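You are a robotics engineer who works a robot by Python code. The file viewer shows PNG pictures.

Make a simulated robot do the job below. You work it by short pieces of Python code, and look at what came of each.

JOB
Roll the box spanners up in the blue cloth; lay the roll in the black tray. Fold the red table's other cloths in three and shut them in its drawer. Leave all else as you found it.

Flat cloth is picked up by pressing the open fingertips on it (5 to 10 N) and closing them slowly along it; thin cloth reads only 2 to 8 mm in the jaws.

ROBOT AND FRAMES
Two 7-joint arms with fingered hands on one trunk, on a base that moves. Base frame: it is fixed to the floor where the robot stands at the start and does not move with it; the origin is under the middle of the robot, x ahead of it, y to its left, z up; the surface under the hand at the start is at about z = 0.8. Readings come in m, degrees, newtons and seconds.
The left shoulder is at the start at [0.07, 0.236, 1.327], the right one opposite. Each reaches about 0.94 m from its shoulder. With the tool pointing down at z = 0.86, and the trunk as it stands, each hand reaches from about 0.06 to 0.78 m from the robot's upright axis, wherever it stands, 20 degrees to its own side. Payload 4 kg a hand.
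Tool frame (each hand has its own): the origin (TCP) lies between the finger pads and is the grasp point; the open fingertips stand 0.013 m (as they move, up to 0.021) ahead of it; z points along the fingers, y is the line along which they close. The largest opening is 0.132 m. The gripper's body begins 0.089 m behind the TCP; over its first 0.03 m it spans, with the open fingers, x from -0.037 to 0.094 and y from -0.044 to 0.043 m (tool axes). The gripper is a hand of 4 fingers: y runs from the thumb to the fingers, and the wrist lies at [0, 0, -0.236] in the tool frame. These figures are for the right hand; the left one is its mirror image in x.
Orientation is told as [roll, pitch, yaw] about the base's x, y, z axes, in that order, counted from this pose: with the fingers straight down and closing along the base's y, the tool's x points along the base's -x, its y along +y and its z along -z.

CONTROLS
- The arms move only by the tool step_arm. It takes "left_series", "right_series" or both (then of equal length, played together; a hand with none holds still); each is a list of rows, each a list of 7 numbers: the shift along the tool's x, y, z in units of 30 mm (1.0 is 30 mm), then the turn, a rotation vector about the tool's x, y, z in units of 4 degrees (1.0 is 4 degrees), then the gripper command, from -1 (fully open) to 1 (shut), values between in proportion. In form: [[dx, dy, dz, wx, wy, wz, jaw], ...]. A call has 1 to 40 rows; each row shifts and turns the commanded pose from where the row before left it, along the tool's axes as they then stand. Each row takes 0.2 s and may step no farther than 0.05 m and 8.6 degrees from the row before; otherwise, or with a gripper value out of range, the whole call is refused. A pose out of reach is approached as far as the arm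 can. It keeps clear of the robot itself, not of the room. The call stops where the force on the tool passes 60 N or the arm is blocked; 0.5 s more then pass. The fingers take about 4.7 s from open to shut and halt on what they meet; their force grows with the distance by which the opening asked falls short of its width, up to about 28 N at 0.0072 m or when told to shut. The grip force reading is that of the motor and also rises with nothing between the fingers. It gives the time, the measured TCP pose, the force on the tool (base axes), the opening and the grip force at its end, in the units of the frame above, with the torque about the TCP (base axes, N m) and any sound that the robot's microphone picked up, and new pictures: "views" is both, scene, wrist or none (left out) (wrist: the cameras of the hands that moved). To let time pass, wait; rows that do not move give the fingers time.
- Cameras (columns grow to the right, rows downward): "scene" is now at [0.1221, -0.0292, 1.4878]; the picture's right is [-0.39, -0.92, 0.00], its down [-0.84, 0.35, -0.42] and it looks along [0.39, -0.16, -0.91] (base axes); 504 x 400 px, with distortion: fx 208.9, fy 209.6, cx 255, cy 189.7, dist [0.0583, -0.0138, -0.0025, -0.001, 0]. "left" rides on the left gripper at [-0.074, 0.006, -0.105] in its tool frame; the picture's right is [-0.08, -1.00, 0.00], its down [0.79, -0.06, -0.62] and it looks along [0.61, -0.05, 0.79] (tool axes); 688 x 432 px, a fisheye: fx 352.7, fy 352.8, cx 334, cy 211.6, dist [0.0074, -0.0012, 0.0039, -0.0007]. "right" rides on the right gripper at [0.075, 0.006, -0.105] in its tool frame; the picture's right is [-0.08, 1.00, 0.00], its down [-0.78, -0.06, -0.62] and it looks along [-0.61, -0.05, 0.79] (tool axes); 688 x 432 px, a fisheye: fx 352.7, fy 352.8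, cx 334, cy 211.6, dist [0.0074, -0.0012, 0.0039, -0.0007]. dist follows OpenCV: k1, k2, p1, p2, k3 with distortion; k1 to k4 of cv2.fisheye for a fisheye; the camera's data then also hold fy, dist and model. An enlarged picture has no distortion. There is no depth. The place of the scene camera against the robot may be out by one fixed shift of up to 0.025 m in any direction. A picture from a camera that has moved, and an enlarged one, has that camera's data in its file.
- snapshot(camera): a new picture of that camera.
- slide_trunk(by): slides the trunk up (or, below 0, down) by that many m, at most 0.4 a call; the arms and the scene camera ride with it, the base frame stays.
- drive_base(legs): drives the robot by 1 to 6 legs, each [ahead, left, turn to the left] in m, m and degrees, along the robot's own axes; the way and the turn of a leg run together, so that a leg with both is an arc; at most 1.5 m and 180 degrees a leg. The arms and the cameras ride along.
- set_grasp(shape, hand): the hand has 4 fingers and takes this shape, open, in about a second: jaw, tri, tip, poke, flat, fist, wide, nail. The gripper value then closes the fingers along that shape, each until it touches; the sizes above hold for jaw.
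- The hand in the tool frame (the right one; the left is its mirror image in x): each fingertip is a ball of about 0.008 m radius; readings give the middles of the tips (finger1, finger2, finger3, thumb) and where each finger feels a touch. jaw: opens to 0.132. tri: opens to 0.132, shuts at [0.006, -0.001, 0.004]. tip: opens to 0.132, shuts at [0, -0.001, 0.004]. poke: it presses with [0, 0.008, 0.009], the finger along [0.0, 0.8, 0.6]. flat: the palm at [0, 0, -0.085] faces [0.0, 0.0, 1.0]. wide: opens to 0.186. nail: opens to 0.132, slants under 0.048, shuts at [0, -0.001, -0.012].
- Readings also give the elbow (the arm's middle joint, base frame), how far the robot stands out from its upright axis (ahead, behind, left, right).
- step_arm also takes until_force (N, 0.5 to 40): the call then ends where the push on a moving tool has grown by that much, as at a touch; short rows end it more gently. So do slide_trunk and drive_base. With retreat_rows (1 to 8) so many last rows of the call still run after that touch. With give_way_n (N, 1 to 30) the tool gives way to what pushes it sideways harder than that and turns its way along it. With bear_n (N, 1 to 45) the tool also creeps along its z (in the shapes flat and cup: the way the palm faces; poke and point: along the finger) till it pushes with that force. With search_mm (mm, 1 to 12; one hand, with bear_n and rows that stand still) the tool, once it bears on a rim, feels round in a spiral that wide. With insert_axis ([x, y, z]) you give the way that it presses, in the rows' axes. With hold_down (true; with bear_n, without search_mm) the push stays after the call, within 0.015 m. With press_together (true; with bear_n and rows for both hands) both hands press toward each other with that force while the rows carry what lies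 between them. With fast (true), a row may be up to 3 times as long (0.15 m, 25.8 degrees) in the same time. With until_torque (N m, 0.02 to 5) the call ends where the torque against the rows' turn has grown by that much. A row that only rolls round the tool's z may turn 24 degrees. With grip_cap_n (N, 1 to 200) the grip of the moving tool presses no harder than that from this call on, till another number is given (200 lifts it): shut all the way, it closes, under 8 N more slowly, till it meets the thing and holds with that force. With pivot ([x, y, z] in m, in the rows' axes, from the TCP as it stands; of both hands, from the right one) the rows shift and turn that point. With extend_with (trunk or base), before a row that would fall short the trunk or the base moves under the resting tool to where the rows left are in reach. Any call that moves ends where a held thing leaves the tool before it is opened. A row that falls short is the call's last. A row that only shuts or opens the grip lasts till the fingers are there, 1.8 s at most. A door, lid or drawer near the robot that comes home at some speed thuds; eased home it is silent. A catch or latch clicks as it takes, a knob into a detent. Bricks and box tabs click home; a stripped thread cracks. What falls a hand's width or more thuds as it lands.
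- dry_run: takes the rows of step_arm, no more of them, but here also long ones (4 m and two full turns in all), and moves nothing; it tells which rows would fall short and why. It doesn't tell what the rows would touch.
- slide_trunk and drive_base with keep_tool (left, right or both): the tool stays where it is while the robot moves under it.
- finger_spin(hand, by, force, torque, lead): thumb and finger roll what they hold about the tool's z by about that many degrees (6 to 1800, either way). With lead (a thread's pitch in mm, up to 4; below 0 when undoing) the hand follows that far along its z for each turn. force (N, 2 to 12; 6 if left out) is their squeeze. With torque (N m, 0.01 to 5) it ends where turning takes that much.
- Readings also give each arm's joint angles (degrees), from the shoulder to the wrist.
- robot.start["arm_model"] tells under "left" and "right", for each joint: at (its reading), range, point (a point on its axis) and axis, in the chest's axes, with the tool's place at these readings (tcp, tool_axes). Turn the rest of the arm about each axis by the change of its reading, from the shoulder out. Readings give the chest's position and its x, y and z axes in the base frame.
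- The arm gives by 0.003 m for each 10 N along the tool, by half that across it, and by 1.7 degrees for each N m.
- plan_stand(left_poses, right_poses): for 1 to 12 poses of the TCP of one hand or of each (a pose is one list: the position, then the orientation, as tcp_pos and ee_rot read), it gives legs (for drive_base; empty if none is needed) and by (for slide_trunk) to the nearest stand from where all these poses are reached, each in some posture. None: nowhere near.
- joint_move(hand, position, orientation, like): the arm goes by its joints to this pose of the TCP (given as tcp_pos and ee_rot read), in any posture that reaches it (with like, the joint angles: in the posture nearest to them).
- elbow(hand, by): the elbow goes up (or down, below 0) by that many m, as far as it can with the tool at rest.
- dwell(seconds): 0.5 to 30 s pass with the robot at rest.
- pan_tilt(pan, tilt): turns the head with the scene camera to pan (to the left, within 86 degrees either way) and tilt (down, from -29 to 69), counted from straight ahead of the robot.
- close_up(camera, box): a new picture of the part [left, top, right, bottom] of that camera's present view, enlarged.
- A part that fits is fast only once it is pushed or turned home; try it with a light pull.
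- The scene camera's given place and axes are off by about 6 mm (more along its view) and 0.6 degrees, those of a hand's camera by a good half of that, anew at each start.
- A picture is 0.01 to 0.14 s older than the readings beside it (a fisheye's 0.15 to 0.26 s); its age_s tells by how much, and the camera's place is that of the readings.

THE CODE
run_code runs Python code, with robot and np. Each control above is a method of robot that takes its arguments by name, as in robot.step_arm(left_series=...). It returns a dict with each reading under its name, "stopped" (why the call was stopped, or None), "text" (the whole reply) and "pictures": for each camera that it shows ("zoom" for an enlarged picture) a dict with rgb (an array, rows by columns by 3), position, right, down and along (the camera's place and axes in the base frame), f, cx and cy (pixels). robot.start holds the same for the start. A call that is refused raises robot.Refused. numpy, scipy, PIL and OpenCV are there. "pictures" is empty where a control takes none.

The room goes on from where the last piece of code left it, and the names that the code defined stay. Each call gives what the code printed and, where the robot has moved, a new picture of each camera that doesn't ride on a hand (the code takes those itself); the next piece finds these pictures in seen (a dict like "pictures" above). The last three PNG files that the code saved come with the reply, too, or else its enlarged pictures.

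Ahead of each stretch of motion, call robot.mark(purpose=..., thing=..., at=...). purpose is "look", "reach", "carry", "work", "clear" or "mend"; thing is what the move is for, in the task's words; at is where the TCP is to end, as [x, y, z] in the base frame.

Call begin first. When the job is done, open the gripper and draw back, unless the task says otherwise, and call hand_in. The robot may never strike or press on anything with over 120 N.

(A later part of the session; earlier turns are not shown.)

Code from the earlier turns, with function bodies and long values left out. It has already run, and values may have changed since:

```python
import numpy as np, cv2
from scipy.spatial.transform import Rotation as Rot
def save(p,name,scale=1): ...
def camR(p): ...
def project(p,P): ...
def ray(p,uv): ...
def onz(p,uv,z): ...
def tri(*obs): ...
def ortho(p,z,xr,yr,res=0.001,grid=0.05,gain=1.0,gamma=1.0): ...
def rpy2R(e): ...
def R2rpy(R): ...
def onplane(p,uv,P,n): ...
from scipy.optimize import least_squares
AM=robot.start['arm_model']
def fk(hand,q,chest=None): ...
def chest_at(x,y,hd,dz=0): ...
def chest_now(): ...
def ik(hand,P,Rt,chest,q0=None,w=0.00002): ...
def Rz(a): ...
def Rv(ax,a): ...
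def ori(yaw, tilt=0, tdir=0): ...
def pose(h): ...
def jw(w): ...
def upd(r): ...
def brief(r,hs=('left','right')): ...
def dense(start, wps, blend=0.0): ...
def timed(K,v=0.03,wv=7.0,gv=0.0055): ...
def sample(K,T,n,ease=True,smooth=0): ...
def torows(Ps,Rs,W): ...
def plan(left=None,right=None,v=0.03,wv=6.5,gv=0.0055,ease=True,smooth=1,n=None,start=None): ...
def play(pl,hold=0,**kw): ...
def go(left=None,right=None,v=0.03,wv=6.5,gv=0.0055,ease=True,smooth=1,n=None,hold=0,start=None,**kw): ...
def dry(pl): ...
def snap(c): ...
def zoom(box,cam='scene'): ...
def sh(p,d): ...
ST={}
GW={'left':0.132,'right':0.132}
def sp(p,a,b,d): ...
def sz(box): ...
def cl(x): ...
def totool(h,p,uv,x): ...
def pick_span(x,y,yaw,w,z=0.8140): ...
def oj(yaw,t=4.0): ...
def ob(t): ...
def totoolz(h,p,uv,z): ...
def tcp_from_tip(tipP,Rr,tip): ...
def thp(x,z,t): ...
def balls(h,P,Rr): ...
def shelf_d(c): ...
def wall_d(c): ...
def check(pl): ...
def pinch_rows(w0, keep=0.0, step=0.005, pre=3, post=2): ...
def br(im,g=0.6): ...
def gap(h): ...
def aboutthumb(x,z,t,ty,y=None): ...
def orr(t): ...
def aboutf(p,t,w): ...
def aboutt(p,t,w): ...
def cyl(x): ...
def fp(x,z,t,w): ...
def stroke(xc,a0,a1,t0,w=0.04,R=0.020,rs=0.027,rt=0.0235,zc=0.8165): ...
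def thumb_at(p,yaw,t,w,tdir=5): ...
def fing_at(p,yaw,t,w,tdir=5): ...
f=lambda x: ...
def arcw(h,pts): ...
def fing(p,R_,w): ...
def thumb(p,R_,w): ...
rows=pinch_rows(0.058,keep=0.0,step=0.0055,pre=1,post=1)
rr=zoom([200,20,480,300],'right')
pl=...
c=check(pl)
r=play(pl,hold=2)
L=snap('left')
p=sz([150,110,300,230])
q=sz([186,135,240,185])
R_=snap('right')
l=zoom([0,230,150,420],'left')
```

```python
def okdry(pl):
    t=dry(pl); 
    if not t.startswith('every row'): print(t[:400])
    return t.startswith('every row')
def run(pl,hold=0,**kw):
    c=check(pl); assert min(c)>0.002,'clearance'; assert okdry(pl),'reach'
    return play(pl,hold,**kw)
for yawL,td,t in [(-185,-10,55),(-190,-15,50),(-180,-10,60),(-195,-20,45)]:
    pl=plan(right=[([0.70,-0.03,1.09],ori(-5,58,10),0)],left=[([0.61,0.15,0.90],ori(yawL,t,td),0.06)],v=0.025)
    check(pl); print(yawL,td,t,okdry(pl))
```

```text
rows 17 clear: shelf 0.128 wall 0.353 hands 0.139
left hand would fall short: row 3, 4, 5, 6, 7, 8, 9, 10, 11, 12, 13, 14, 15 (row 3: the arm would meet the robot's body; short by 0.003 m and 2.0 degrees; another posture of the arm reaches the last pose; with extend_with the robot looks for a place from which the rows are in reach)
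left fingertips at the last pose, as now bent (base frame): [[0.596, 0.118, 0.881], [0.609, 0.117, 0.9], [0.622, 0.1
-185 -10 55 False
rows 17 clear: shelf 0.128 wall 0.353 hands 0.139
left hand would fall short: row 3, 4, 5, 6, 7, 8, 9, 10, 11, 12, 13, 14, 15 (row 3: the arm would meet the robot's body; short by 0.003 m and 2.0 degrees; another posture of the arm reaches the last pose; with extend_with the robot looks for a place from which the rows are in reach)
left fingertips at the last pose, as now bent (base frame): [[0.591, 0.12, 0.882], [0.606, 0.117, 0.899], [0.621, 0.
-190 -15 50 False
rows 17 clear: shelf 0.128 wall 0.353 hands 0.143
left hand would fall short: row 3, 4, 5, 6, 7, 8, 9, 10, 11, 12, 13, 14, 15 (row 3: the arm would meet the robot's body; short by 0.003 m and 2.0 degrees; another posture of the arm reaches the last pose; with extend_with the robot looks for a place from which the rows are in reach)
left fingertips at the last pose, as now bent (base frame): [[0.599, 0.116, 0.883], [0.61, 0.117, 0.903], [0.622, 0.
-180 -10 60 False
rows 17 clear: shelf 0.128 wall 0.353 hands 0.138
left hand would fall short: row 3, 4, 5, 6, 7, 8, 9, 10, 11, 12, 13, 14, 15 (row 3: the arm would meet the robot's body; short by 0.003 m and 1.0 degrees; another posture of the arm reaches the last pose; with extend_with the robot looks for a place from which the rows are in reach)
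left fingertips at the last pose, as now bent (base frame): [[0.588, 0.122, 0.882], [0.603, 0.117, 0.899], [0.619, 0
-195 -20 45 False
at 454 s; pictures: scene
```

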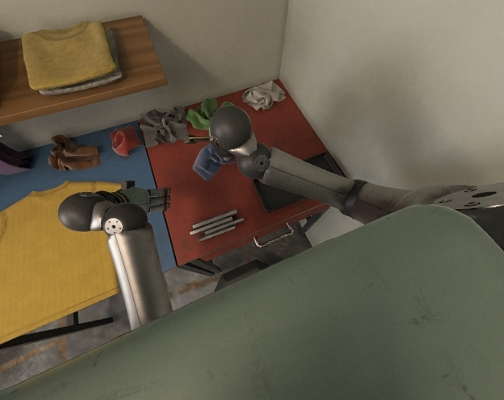

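```python
def ikz(hand,P,Rt,ez,q0=None,chest=None):
    chest=chest or chest_now(); m=AM[hand]; rg=np.array(m['range']); q0=np.array(ST[hand+'_joint angles'] if q0 is None else q0,float)
    q0=np.clip(q0,rg[:,0]+1.01,rg[:,1]-1.01)
    def fn(q):
        p,r,pts=fk(hand,q,chest)
        return np.r_[p-P,0.2*Rot.from_matrix(r@Rt.T).as_rotvec(),0.1*(pts[3][2]-ez),1e-6*(q-q0)]
    s=least_squares(fn,q0,bounds=(rg[:,0]+1,rg[:,1]-1)); e=fn(s.x)
    return np.round(s.x),round(float(np.linalg.norm(e[:6])),4),np.round(fk(hand,s.x,chest)[2][3],3)
q0=[10,35,-50,110,0,-80,-80]
for ez in (1.0,1.03,1.06,1.1):
    print(ez,ikz('left',*pose('left'),ez,q0),ikz('left',np.array([0.61,0.15,0.90]),ori(-195,55,-20),ez,q0),ikz('left',np.array([0.66,0.03,0.90]),ori(-215,55,-35),ez,q0))
```

```text
1.0 (array([ 11.,  30., -16., 120., -83., -53.,  -4.]), 0.0011, array([0.26 , 0.423, 1.034])) (array([-22.,  13., -12., 125., -16., -44., -73.]), 0.0, array([0.085, 0.311, 1.   ])) (array([  4.,  22., -36., 113., -18., -44., -62.]), 0.0, array([0.224, 0.363, 1.   ]))
1.03 (array([ 12.,  31., -17., 120., -83., -53.,  -3.]), 0.0002, array([0.263, 0.426, 1.037])) (array([-13.,  33., -30., 126.,  -1., -43., -59.]), 0.0, array([0.132, 0.422, 1.03 ])) (array([ 14.,  31., -50., 113., -12., -42., -51.]), 0.0, array([0.267, 0.412, 1.03 ]))
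1.06 (array([ 15.,  37., -25., 120., -77., -50.,  -0.]), 0.0, array([0.271, 0.456, 1.06 ])) (array([ -3.,  44., -44., 125.,   7., -44., -51.]), 0.0, array([0.176, 0.472, 1.06 ])) (array([ 24.,  36., -63., 113.,  -7., -42., -43.]), 0.0, array([0.303, 0.44 , 1.06 ]))
1.1 (array([ 23.,  46., -38., 121., -68., -46.,   4.]), 0.0, array([0.289, 0.492, 1.1  ])) (array([ 14.,  52., -65., 125.,  17., -45., -43.]), 0.0, array([0.233, 0.508, 1.1  ])) (array([ 37.,  39., -79., 113.,  -2., -41., -34.]), 0.0, array([0.346, 0.46 , 1.1  ]))
at 454 s; pictures: none, as the robot has not moved
```

```python
Pt=np.array([0.60,0.15,0.92]); Rt=ori(-195,55,-20)
qt,_,_=ikz('left',Pt,Rt,1.05,q0); qa=np.array(ST['left_joint angles']); print(qt)
for s in np.linspace(0,1,6):
    P_,R__,pts=fk('left',qa+(qt-qa)*s,chest_now()); print(f(P_),f(P_+R__@np.array([-0.074,0.006,-0.105])),f(R__[:,2]))
pl=plan(right=[([0.70,-0.03,1.09],ori(-5,58,10),0)],v=0.025)
robot.mark(purpose='mend',thing='blue cloth',at=[0.70,-0.03,1.09])
r=run(pl,hold=2); brief(r,['right']); print(gap('right'))
p=sz([150,100,290,220]); save(br(p['rgb']),'a.png',1.6)
R_=snap('right'); save(br(R_['rgb']),'b.png',1.3)
```

```text
[ -9.  40. -36. 130.   3. -46. -54.]
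[0.6087, 0.2001, 0.9026] [0.4999, 0.2449, 0.9543] [0.4622, -0.2315, -0.856]
[0.6307, 0.2433, 0.9151] [0.5128, 0.2631, 0.9625] [0.5507, -0.0253, -0.8343]
[0.6521, 0.2559, 0.9363] [0.5271, 0.2625, 0.9661] [0.6683, 0.0777, -0.7398]
[0.6617, 0.2365, 0.9516] [0.5337, 0.2439, 0.9615] [0.7742, 0.0513, -0.6309]
[0.6481, 0.1944, 0.9495] [0.5207, 0.212, 0.9472] [0.8227, -0.0881, -0.5616]
[0.6025, 0.146, 0.9267] [0.4779, 0.178, 0.9252] [0.7758, -0.2893, -0.5607]
rows 17 clear: shelf 0.128 wall 0.353 hands 0.151
t 458.3 stopped: None
right p [0.7004, -0.0301, 1.0909] rot [22.4, -55.2, -16.6] F [-0.3, 0.3, -0.4] w 0.0007 gf 16.2 elb [0.422, -0.3931, 1.0921] q [33.4, 36.9, -55.1, 134.5, -0.8, -87.4, -14.3]
  | left_mean force: [-1.22, -0.65, -0.97]
  | right_mean force: [0.02, -0.03, -0.06]
  | right joints allow a turn about the tool's z of: [220.0, -190.0]
0.0189
at 458 s; pictures: scene, a.png, b.png
```

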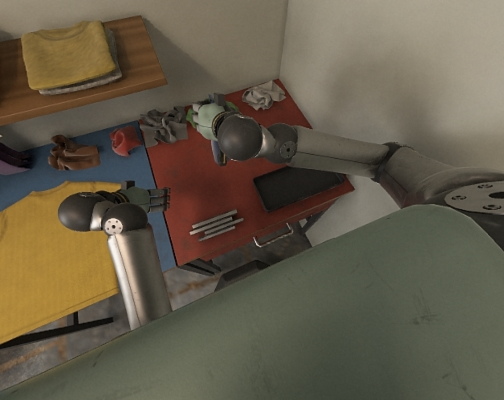

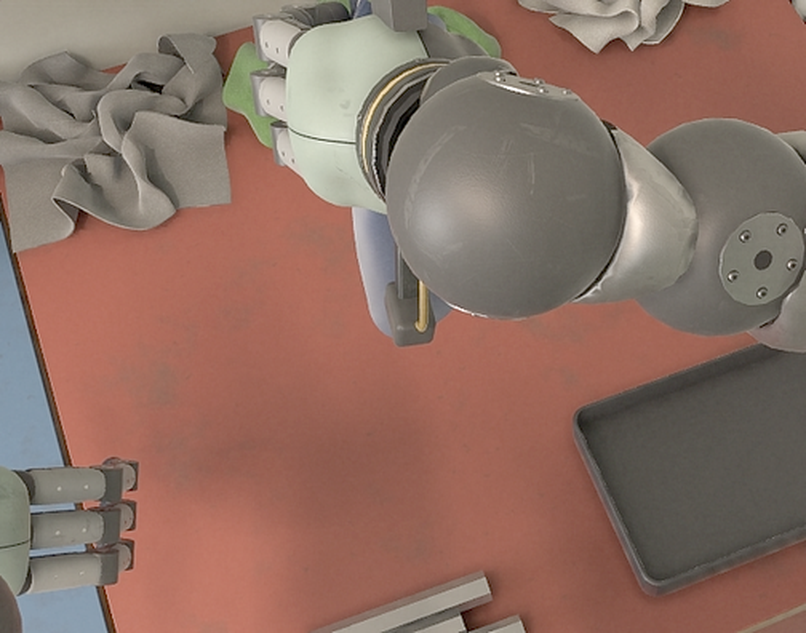

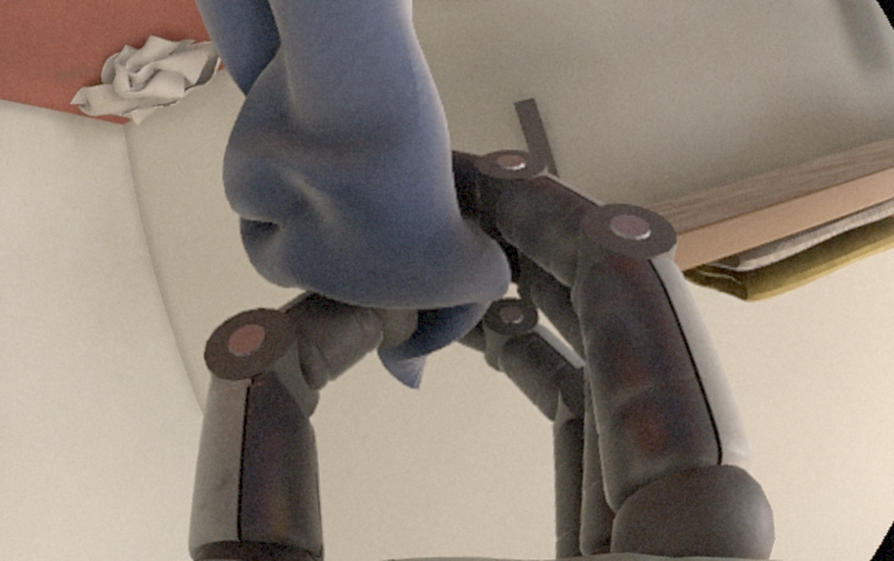

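```python
robot.mark(purpose='reach',thing='blue cloth',at=[0.61,0.11,0.93])
Pt=np.array([0.61,0.12,0.93]); Rt=ori(-212,58,-32)
qt,e,el=ikz('left',Pt,Rt,1.05,q0); print(qt,e,el)
r=upd(robot.joint_move(hand='left',position=Pt.tolist(),orientation=R2rpy(Rt).tolist(),like=qt.tolist())); brief(r,['left'])
L=snap('left'); save(br(L['rgb'])[::-1,::-1],'b.png',1.5)
p=sz([150,100,290,220]); save(br(p['rgb']),'a.png',1.6)
```

```text
[ -6.  40. -31. 127. -15. -37. -53.] 0.0 [0.168 0.458 1.05 ]
t 462.2 stopped: None
left p [0.6099, 0.1198, 0.9293] rot [-0.3, 58.1, 147.8] F [-1.6, -1.8, -1.0] w 0.0497 gf 0.0 elb [0.1661, 0.4592, 1.0501] q [-6.1, 40.6, -31.6, 127.4, -14.4, -37.1, -53.5]
at 462 s; pictures: scene, b.png, a.png
```

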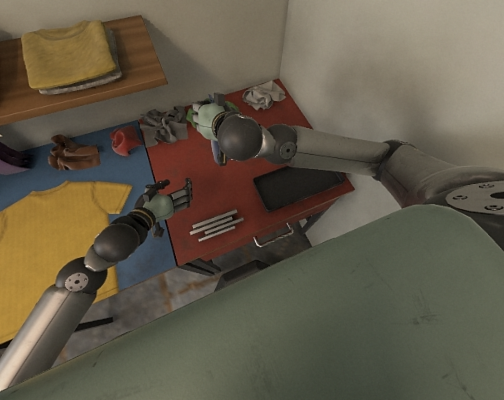

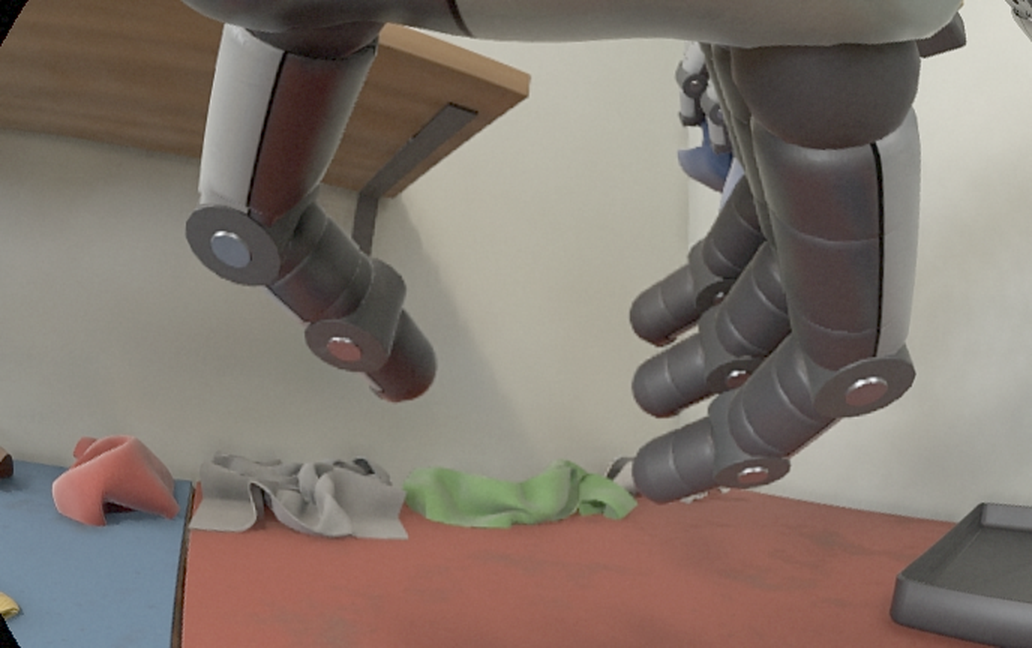

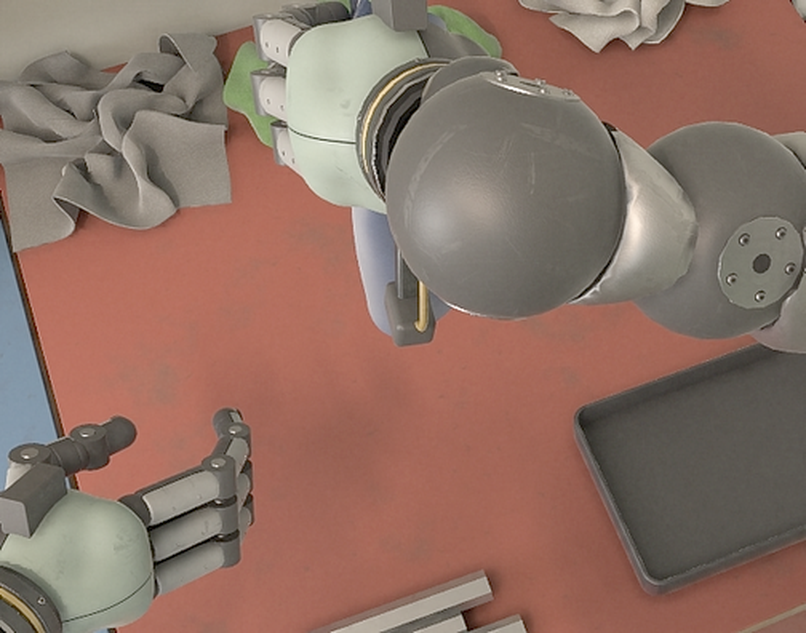

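```python
GW['left']=0.05
def elbow_path(pl,h):
    q=np.array(ST[h+'_joint angles']); out=[]
    for P_,R__ in list(zip(pl[h][0],pl[h][1]))[::3]:
        q,e,ea,el=ik(h,P_,R__,chest_now(),q); out.append(el)
    return np.array(out)
robot.mark(purpose='mend',thing='blue cloth',at=[0.705,0.05,1.05])
r=run(plan(right=[([0.705,0.05,1.05],ori(0,58,15),0)],v=0.02),hold=2); brief(r,['right'])
L=snap('left'); save(br(L['rgb'])[::-1,::-1],'b.png',1.5)
l=zoom([210,130,460,400],'left'); save(br(l['rgb'])[::-1,::-1],'a.png',1.3)
```

```text
rows 7 clear: shelf 0.099 wall 0.353 hands 0.073
t 464.3 stopped: None
right p [0.7054, 0.0501, 1.0499] rot [22.4, -54.9, -12.0] F [-0.3, 0.0, -0.1] w 0.0004 gf 15.4 elb [0.4799, -0.3559, 1.1231] q [47.8, 31.6, -74.6, 124.2, -2.4, -83.4, -0.9]
  | left_mean force: [-1.56, -1.74, -1.12]
  | right_mean force: [-0.28, 0.15, -0.2]
  | right joints allow a turn about the tool's z of: [240.0, -240.0]
at 465 s; pictures: scene, b.png, a.png
```

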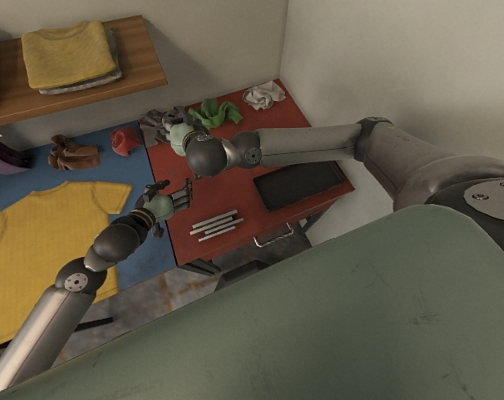

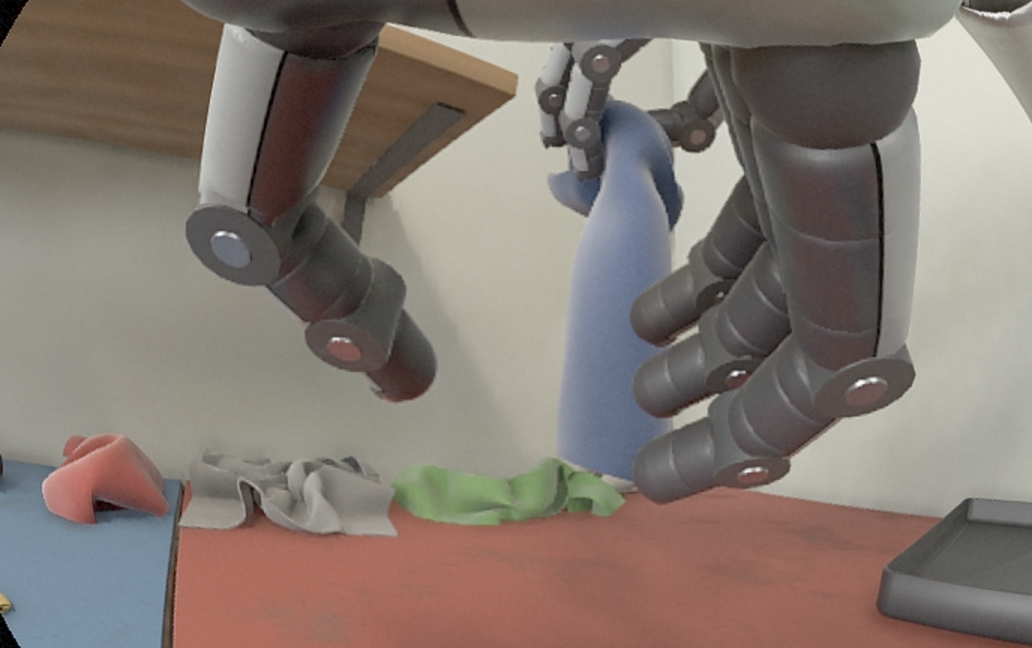

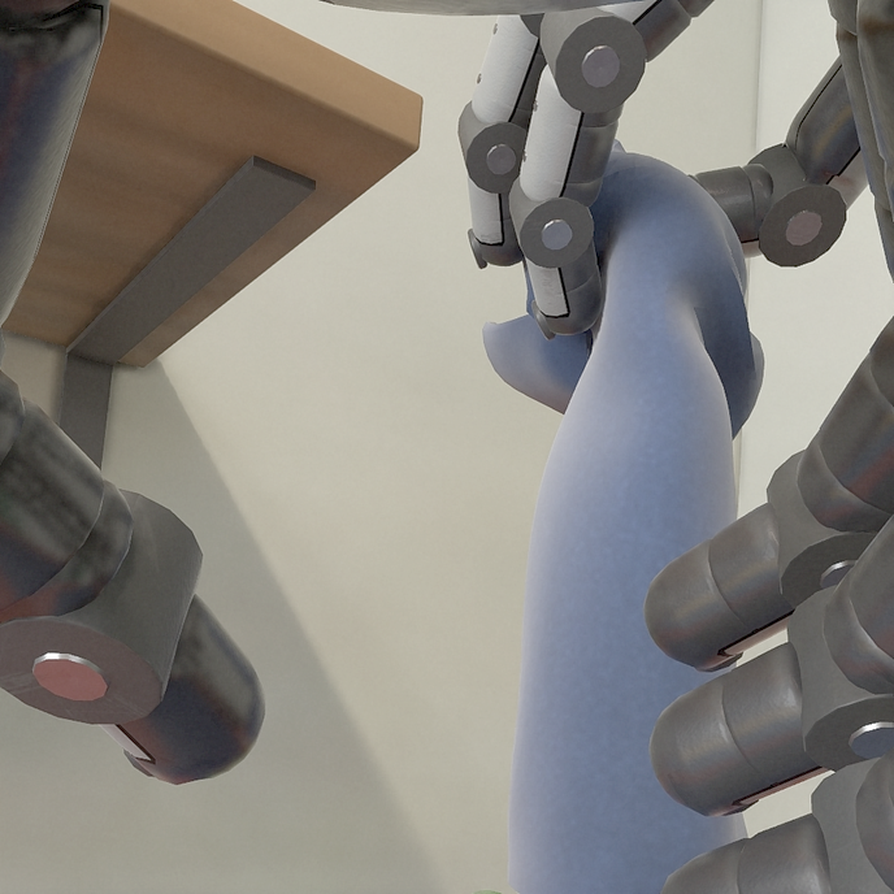

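```python
robot.mark(purpose='look',thing='blue cloth',at=[0.70,0.065,1.125])
r=run(plan(right=[([0.70,0.068,1.125],ori(3,60,18),0)],v=0.02),hold=2); brief(r,['right'])
L=snap('left'); save(br(L['rgb'])[::-1,::-1],'b.png',1.5)
l=zoom([260,160,420,320],'left'); save(br(l['rgb'])[::-1,::-1],'a.png',1.3)
```

```text
rows 6 clear: shelf 0.098 wall 0.353 hands 0.072
t 466.4 stopped: None
right p [0.6996, 0.0682, 1.1245] rot [24.3, -56.9, -10.4] F [-0.6, 0.0, -0.3] w 0.0004 gf 15.9 elb [0.46, -0.3141, 1.0809] q [39.1, 23.2, -57.3, 128.6, -5.0, -88.9, -16.8]
  | left_mean force: [-1.56, -1.71, -1.07]
  | right_mean force: [-0.57, 0.12, -0.13]
  | right joints allow a turn about the tool's z of: [230.0, -190.0]
at 467 s; pictures: scene, b.png, a.png
```

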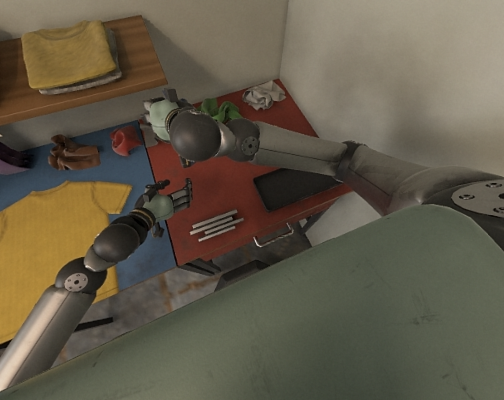

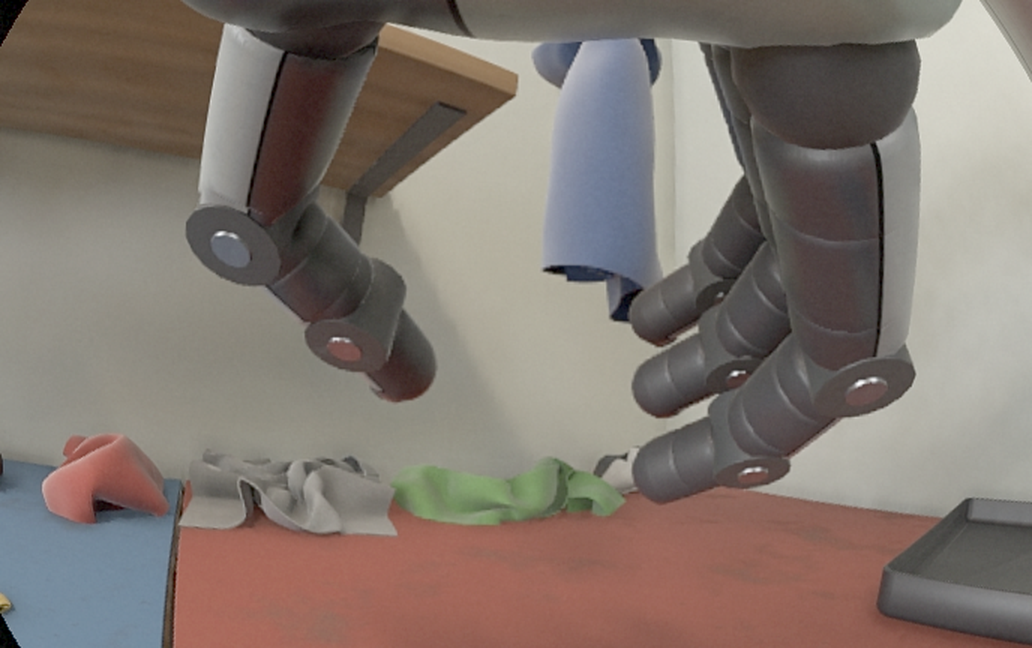

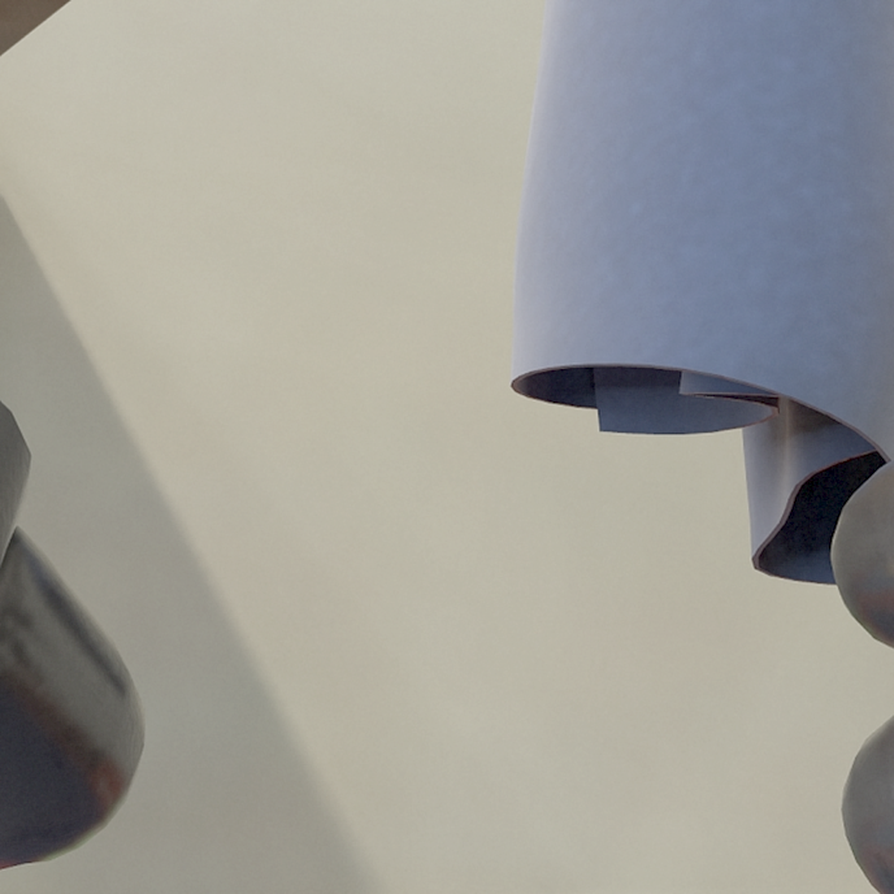

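```python
robot.mark(purpose='mend',thing='blue cloth',at=[0.69,0.07,1.115])
pl=plan(right=[([0.695,0.075,1.115],ori(58,62,73),0)],v=0.02)
print(f(elbow_path(pl,'right')))
r=run(pl,hold=2); brief(r,['right'])
L=snap('left'); save(br(L['rgb'])[::-1,::-1],'b.png',1.5)
l=zoom([250,150,430,330],'left'); save(br(l['rgb'])[::-1,::-1],'a.png',1.3)
p=sz([140,100,240,190]); save(br(p['rgb']),'c.png',1.6)
```

```text
[[0.4591, -0.313, 1.0803], [0.3274, -0.1972, 0.9925], [0.4185, -0.28, 1.0392], [0.4343, -0.2931, 1.0533]]
rows 11 clear: shelf 0.080 wall 0.285 hands 0.108
t 470.8 stopped: None
right p [0.695, 0.0745, 1.1155] rot [25.9, -58.4, 43.6] F [-0.6, -0.3, -0.6] w 0.0004 gf 16.0 elb [0.4561, -0.354, 1.096] q [37.6, 28.0, -25.4, 112.2, -70.2, -15.3, -11.3]
  | left_mean force: [-1.7, -1.71, -1.13]
  | right_mean force: [-0.48, -0.06, -0.62]
  | right joints allow a turn about the tool's z of: [180.0, -170.0]
at 472 s; pictures: scene, b.png, a.png, c.png
```

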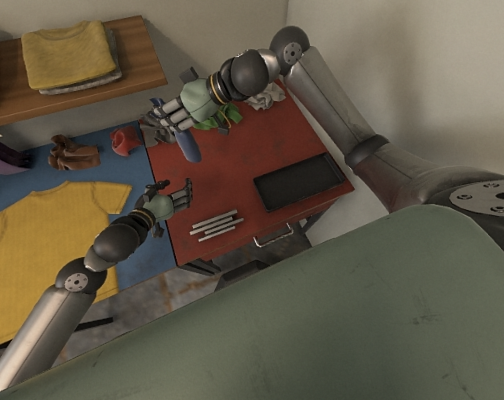

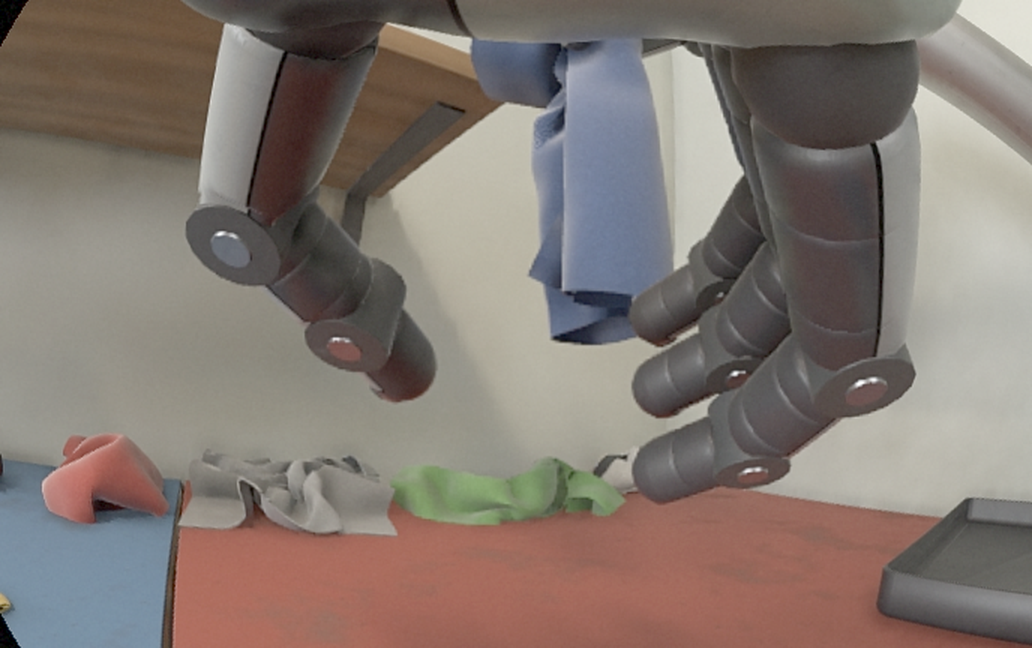

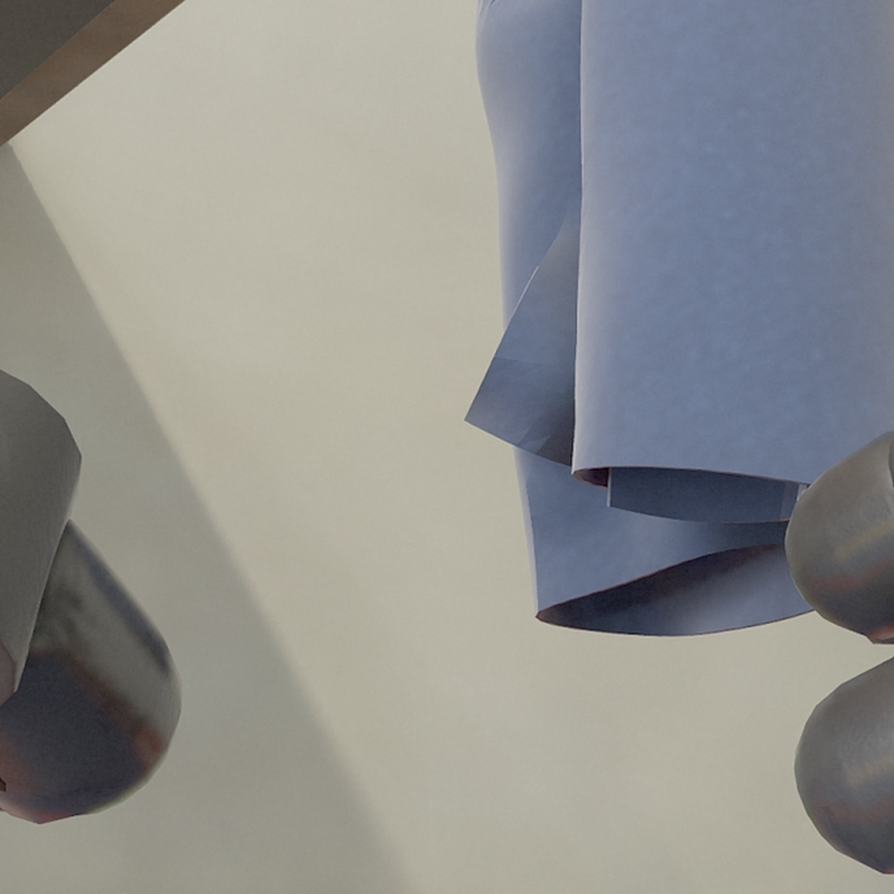

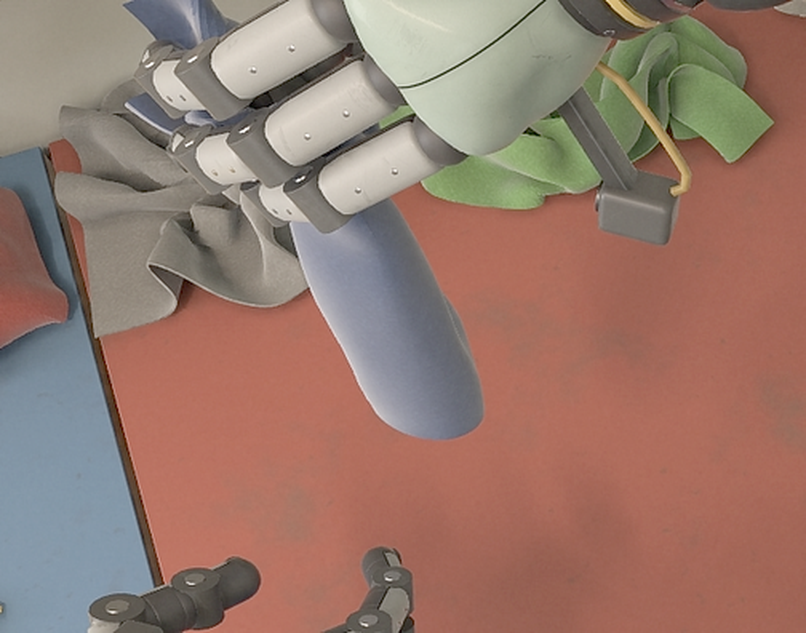

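```python
def unflip(uv,s=1.3,n=688): return (n-1-uv[0]/s, n-1-uv[1]/s)
l1=l
print('front rim',tri((l,unflip((720,472))),(p,np.array((425,438))/1.6)))
o,d=ray(l,unflip((465,420)))
for s in (0.20,0.22,0.24,0.26): print(s,f(o+d*s))
for nm,uv in [('bend',(575,470)),('lobe',(538,618)),('lobe mid',(680,635))]:
    o,d=ray(l,unflip(uv)); print(nm,f(o+d*0.215),f(o+d*0.25))
```

```text
front rim (array([0.6551, 0.0586, 0.9585]), [0.0028714962751788435, 0.0028714962751788015])
0.2 [0.6705, 0.0888, 0.9638]
0.22 [0.6877, 0.0795, 0.9679]
0.24 [0.7049, 0.0701, 0.9721]
0.26 [0.722, 0.0608, 0.9763]
bend [0.6769, 0.0686, 0.9614] [0.7059, 0.0502, 0.9678]
lobe [0.6811, 0.0703, 0.9421] [0.7108, 0.0521, 0.9454]
lobe mid [0.6709, 0.0549, 0.941] [0.6989, 0.0342, 0.9441]
at 472 s; pictures: none, as the robot has not moved
```

```python
robot.mark(purpose='reach',thing='blue cloth',at=[0.675,0.13,0.962])
pl=plan(left=[([0.635,0.14,0.945],ori(-235,63,-55),0.045),([0.672,0.135,0.962],ori(-258,68,-78),0.036)],v=0.02)
r=run(pl,hold=1); brief(r,['left'])
L=snap('left'); save(br(L['rgb'])[::-1,::-1],'b.png',1.5)
l=zoom([230,60,470,300],'left'); save(br(l['rgb'])[::-1,::-1],'a.png',1.3)
p=sz([140,120,220,190]); save(br(p['rgb']),'c.png',1.6)
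```

```text
rows 10 clear: shelf 0.111 wall 0.341 hands 0.138
t 474.7 stopped: None
left p [0.6722, 0.1349, 0.9622] rot [1.1, 68.1, 102.9] F [0.4, -1.8, -1.3] w 0.036 gf 0.1 elb [0.3291, 0.484, 1.1121] q [31.8, 43.1, -38.9, 89.2, -57.8, 21.3, -60.9]
  | left joints allow a turn about the tool's z of: [120.0, -240.0]
at 475 s; pictures: scene, b.png, a.png, c.png
```

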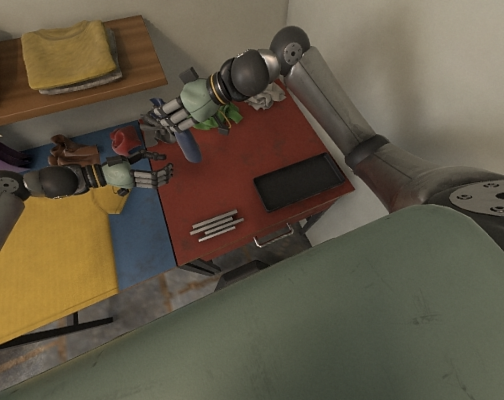

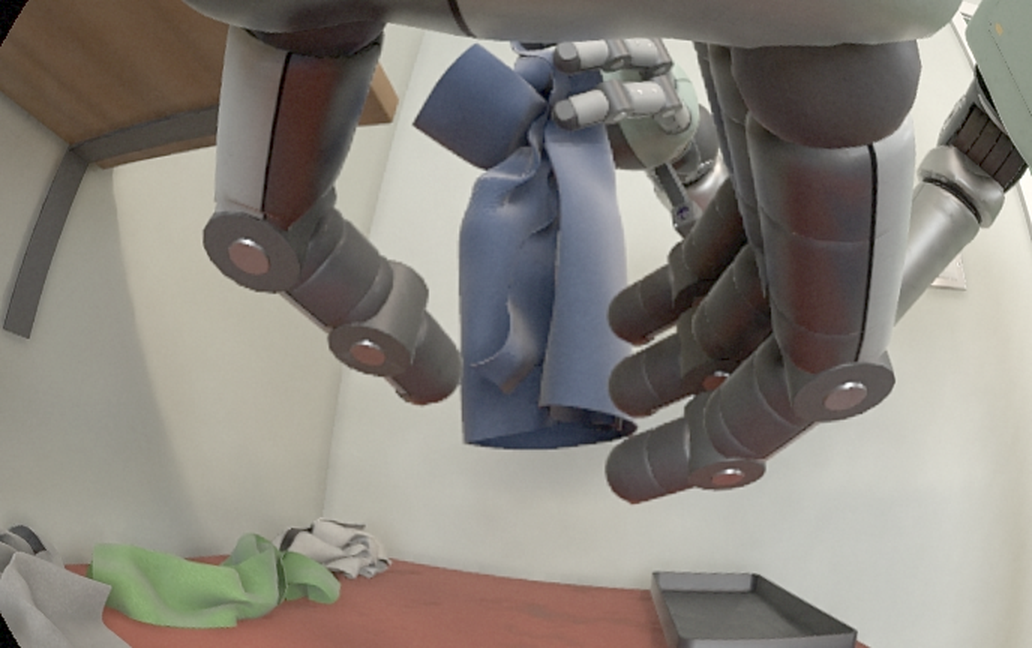

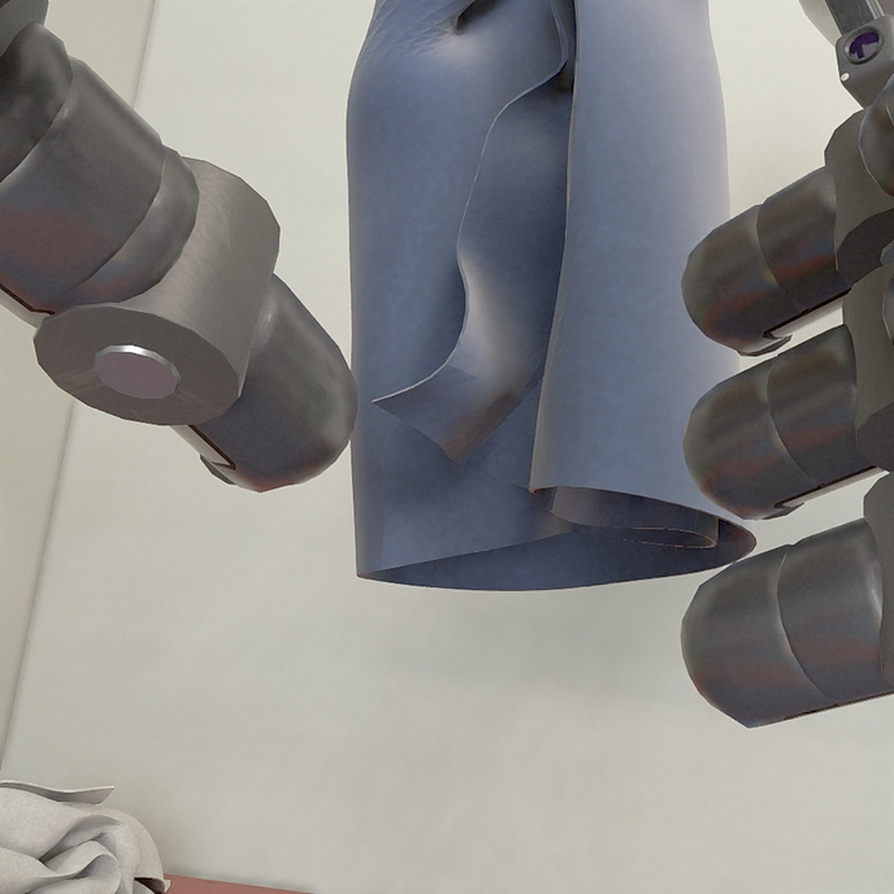

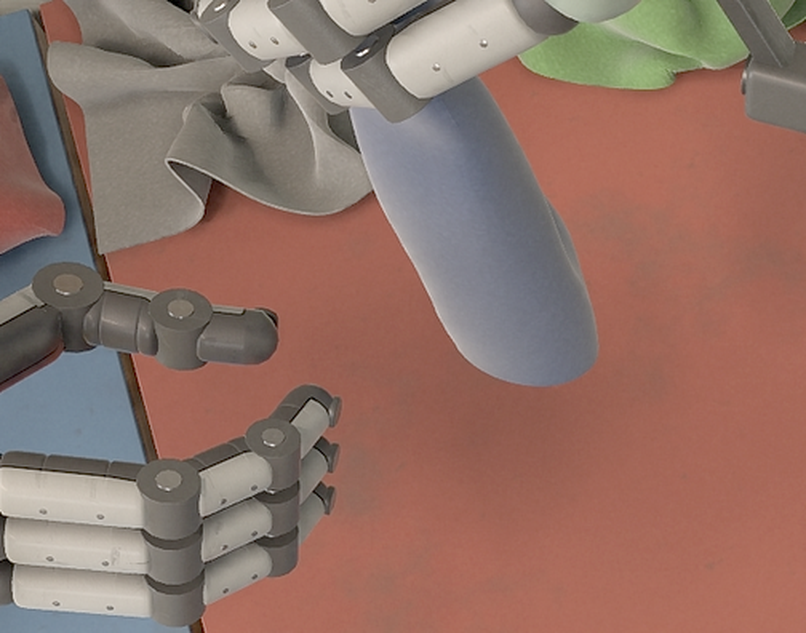

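```python
l2=l
for nm,a,b in [('corner',(465,420),(373,402)),('bend',(575,470),(532,490)),('lobe fold',(538,618),(358,577)),('edge up',(535,272),(458,250)),('rim mid',(530,452),(460,462))]:
    X,e=tri((l1,unflip(a)),(l2,unflip(b))); PL,RL=pose('left'); print(nm,f(X),f(e),'tool',f(RL.T@(X-PL)))
```

```text
corner [0.7145, 0.0649, 0.9742] [0.0002, 0.0002] tool [0.0401, -0.0269, 0.0671]
bend [0.6851, 0.0634, 0.9616] [0.0016, 0.0016] tool [0.0265, 0.0021, 0.0676]
lobe fold [0.7209, 0.046, 0.9458] [0.0007, 0.0007] tool [0.0212, -0.0294, 0.0961]
edge up [0.7029, 0.0618, 0.9994] [0.0037, 0.0037] tool [0.0636, -0.0147, 0.0583]
rim mid [0.6981, 0.0628, 0.966] [0.0016, 0.0016] tool [0.0319, -0.0105, 0.0689]
at 475 s; pictures: none, as the robot has not moved
```

```python
def side(h,head,tilt): return ori((head-180) if h=='left' else head,tilt,head)
Rs=side('left',-97,70); w=0.036
tp=thumb([0.731,0.061,0.983],Rs,w); print(f(tp[0]),f(tp[0]+Rs@np.array([0,w/2+0.007,0.005])))
pl=plan(left=[(tp[0]-Rs[:,2]*0.035,Rs,w),tp],v=0.012)
r=run(pl,hold=1); brief(r,['left'])
l=zoom([230,60,470,300],'left'); save(br(l['rgb'])[::-1,::-1],'a.png',1.3)
p=sz([150,130,210,180]); save(br(p['rgb']),'c.png',1.6)
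```

```text
[0.7042, 0.0681, 0.9844] [0.6788, 0.0665, 0.9827]
rows 10 clear: shelf 0.009 wall 0.255 hands 0.083
t 476.5 stopped: stopped in row 7 (left hand): the arm was blocked (forearm on something outside); the commanded pose is now the measured one
left p [0.7009, 0.1045, 0.9886] rot [-0.2, 69.6, 85.4] F [1.2, -1.5, -1.3] w 0.036 gf 0.1 elb [0.434, 0.4328, 1.163] q [54.7, 32.2, -56.2, 64.3, -72.5, 36.3, -76.5]
  | left joints allow a turn about the tool's z of: [170.0, -250.0]
  | the left forearm leant on something, up to 31 N
  | stops so far: 1
  | stopped in row 7 (left hand): the arm was blocked (forearm on something outside); the commanded pose is now the measured one
at 477 s; pictures: scene, a.png, c.png
```

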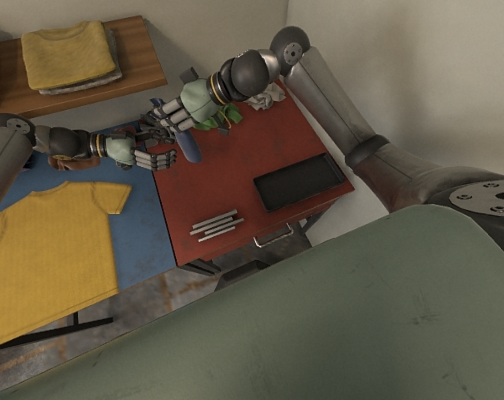

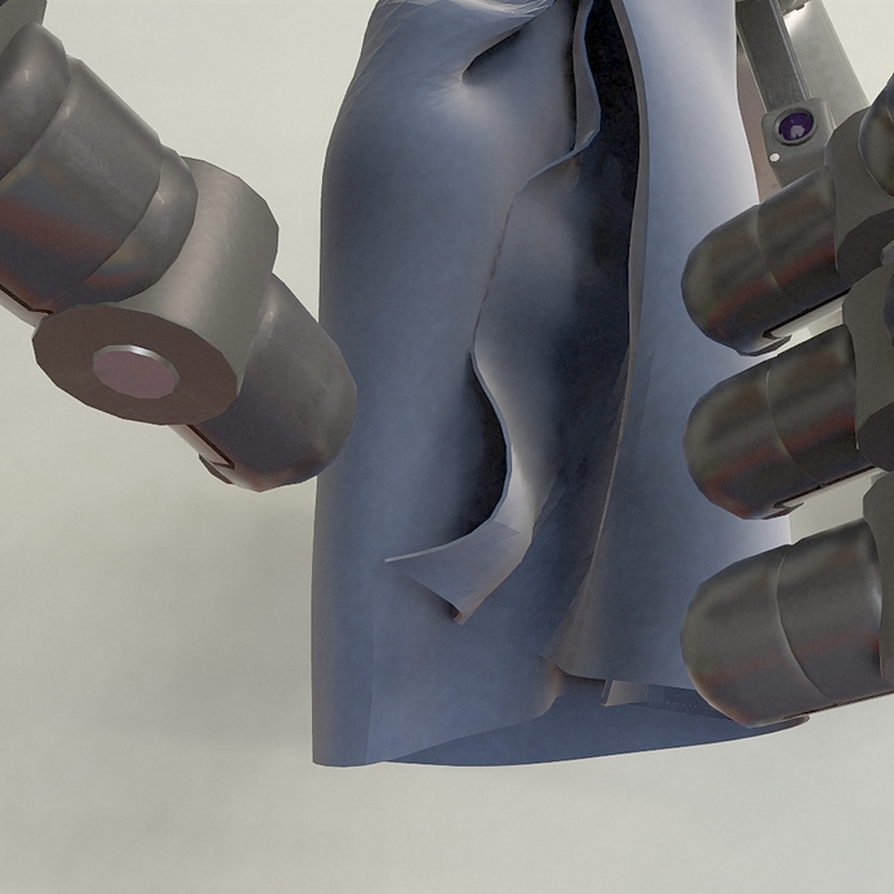

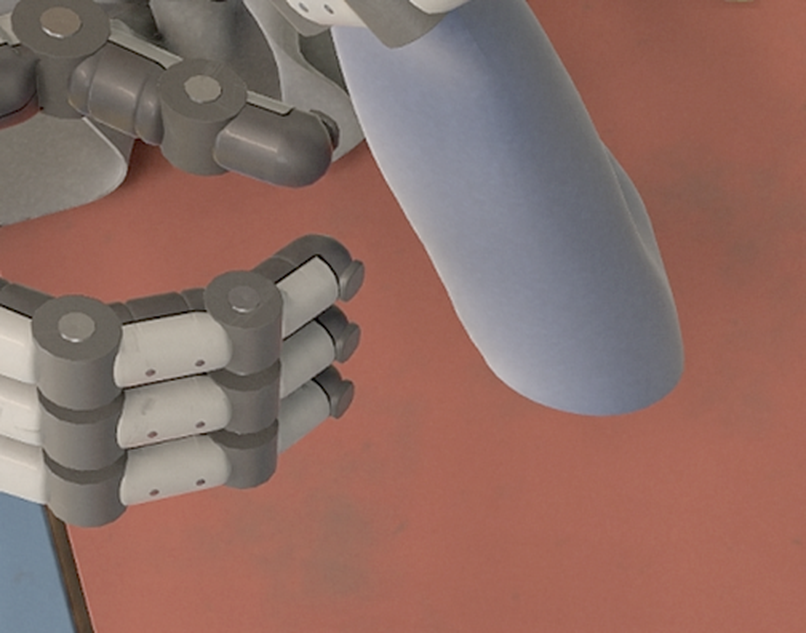

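```python
P_,R__,pts=fk('left',np.array(ST['left_joint angles']),chest_now())
print([f(x) for x in pts]); print([round(shelf_d(x),3) for x in pts]); print(f(P_),f(P_-R__[:,2]*0.236))
l3=l
PL,RL=pose('left'); PR,RR=pose('right')
robot.mark(purpose='mend',thing='blue cloth',at=(PL+[-0.05,0,0]).tolist())
pl=plan(left=[(PL+[-0.05,0,-0.005],RL,0.02)],right=[(PR+[-0.05,0,-0.005],RR,0)],v=0.012)
print(okdry(pl)); r=play(pl,hold=2); brief(r)
l=zoom([230,60,470,300],'left'); save(br(l['rgb'])[::-1,::-1],'a.png',1.3)
p=sz([90,20,200,140]); save(br(p['rgb']),'c.png',1.6)
```

```text
[[0.1949, 0.1746, 1.3267], [0.1883, 0.2476, 1.3267], [0.255, 0.3093, 1.2756], [0.434, 0.4333, 1.1629], [0.7074, 0.3693, 1.1369], [0.7151, 0.325, 1.0725], [0.7112, 0.2736, 1.0533]]
[np.float64(0.623), np.float64(0.623), np.float64(0.539), np.float64(0.33), np.float64(0.063), np.float64(0.066), np.float64(0.084)]
[0.6983, 0.1041, 0.99] [0.7151, 0.3247, 1.0724]
True
t 479.5 stopped: None
left p [0.6513, 0.105, 0.9831] rot [-0.1, 69.6, 85.5] F [1.2, -1.4, -1.3] w 0.0191 gf 0.1 elb [0.387, 0.4658, 1.1429] q [45.9, 39.1, -51.7, 80.3, -67.6, 32.8, -69.9]
right p [0.6451, 0.0743, 1.1104] rot [25.9, -58.4, 43.5] F [-0.5, 0.1, -0.7] w 0.0004 gf 16.0 elb [0.431, -0.3679, 1.0831] q [32.1, 30.3, -24.9, 122.7, -69.6, -18.1, -6.6]
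  | left_mean force: [1.13, -1.45, -1.15]
  | right_mean force: [-0.44, -0.09, -0.49]
  | left joints allow a turn about the tool's z of: [160.0, -250.0]
  | right joints allow a turn about the tool's z of: [180.0, -170.0]
  | the left forearm leant on something, up to 5 N
  | stops so far: 1
at 480 s; pictures: scene, a.png, c.png
```

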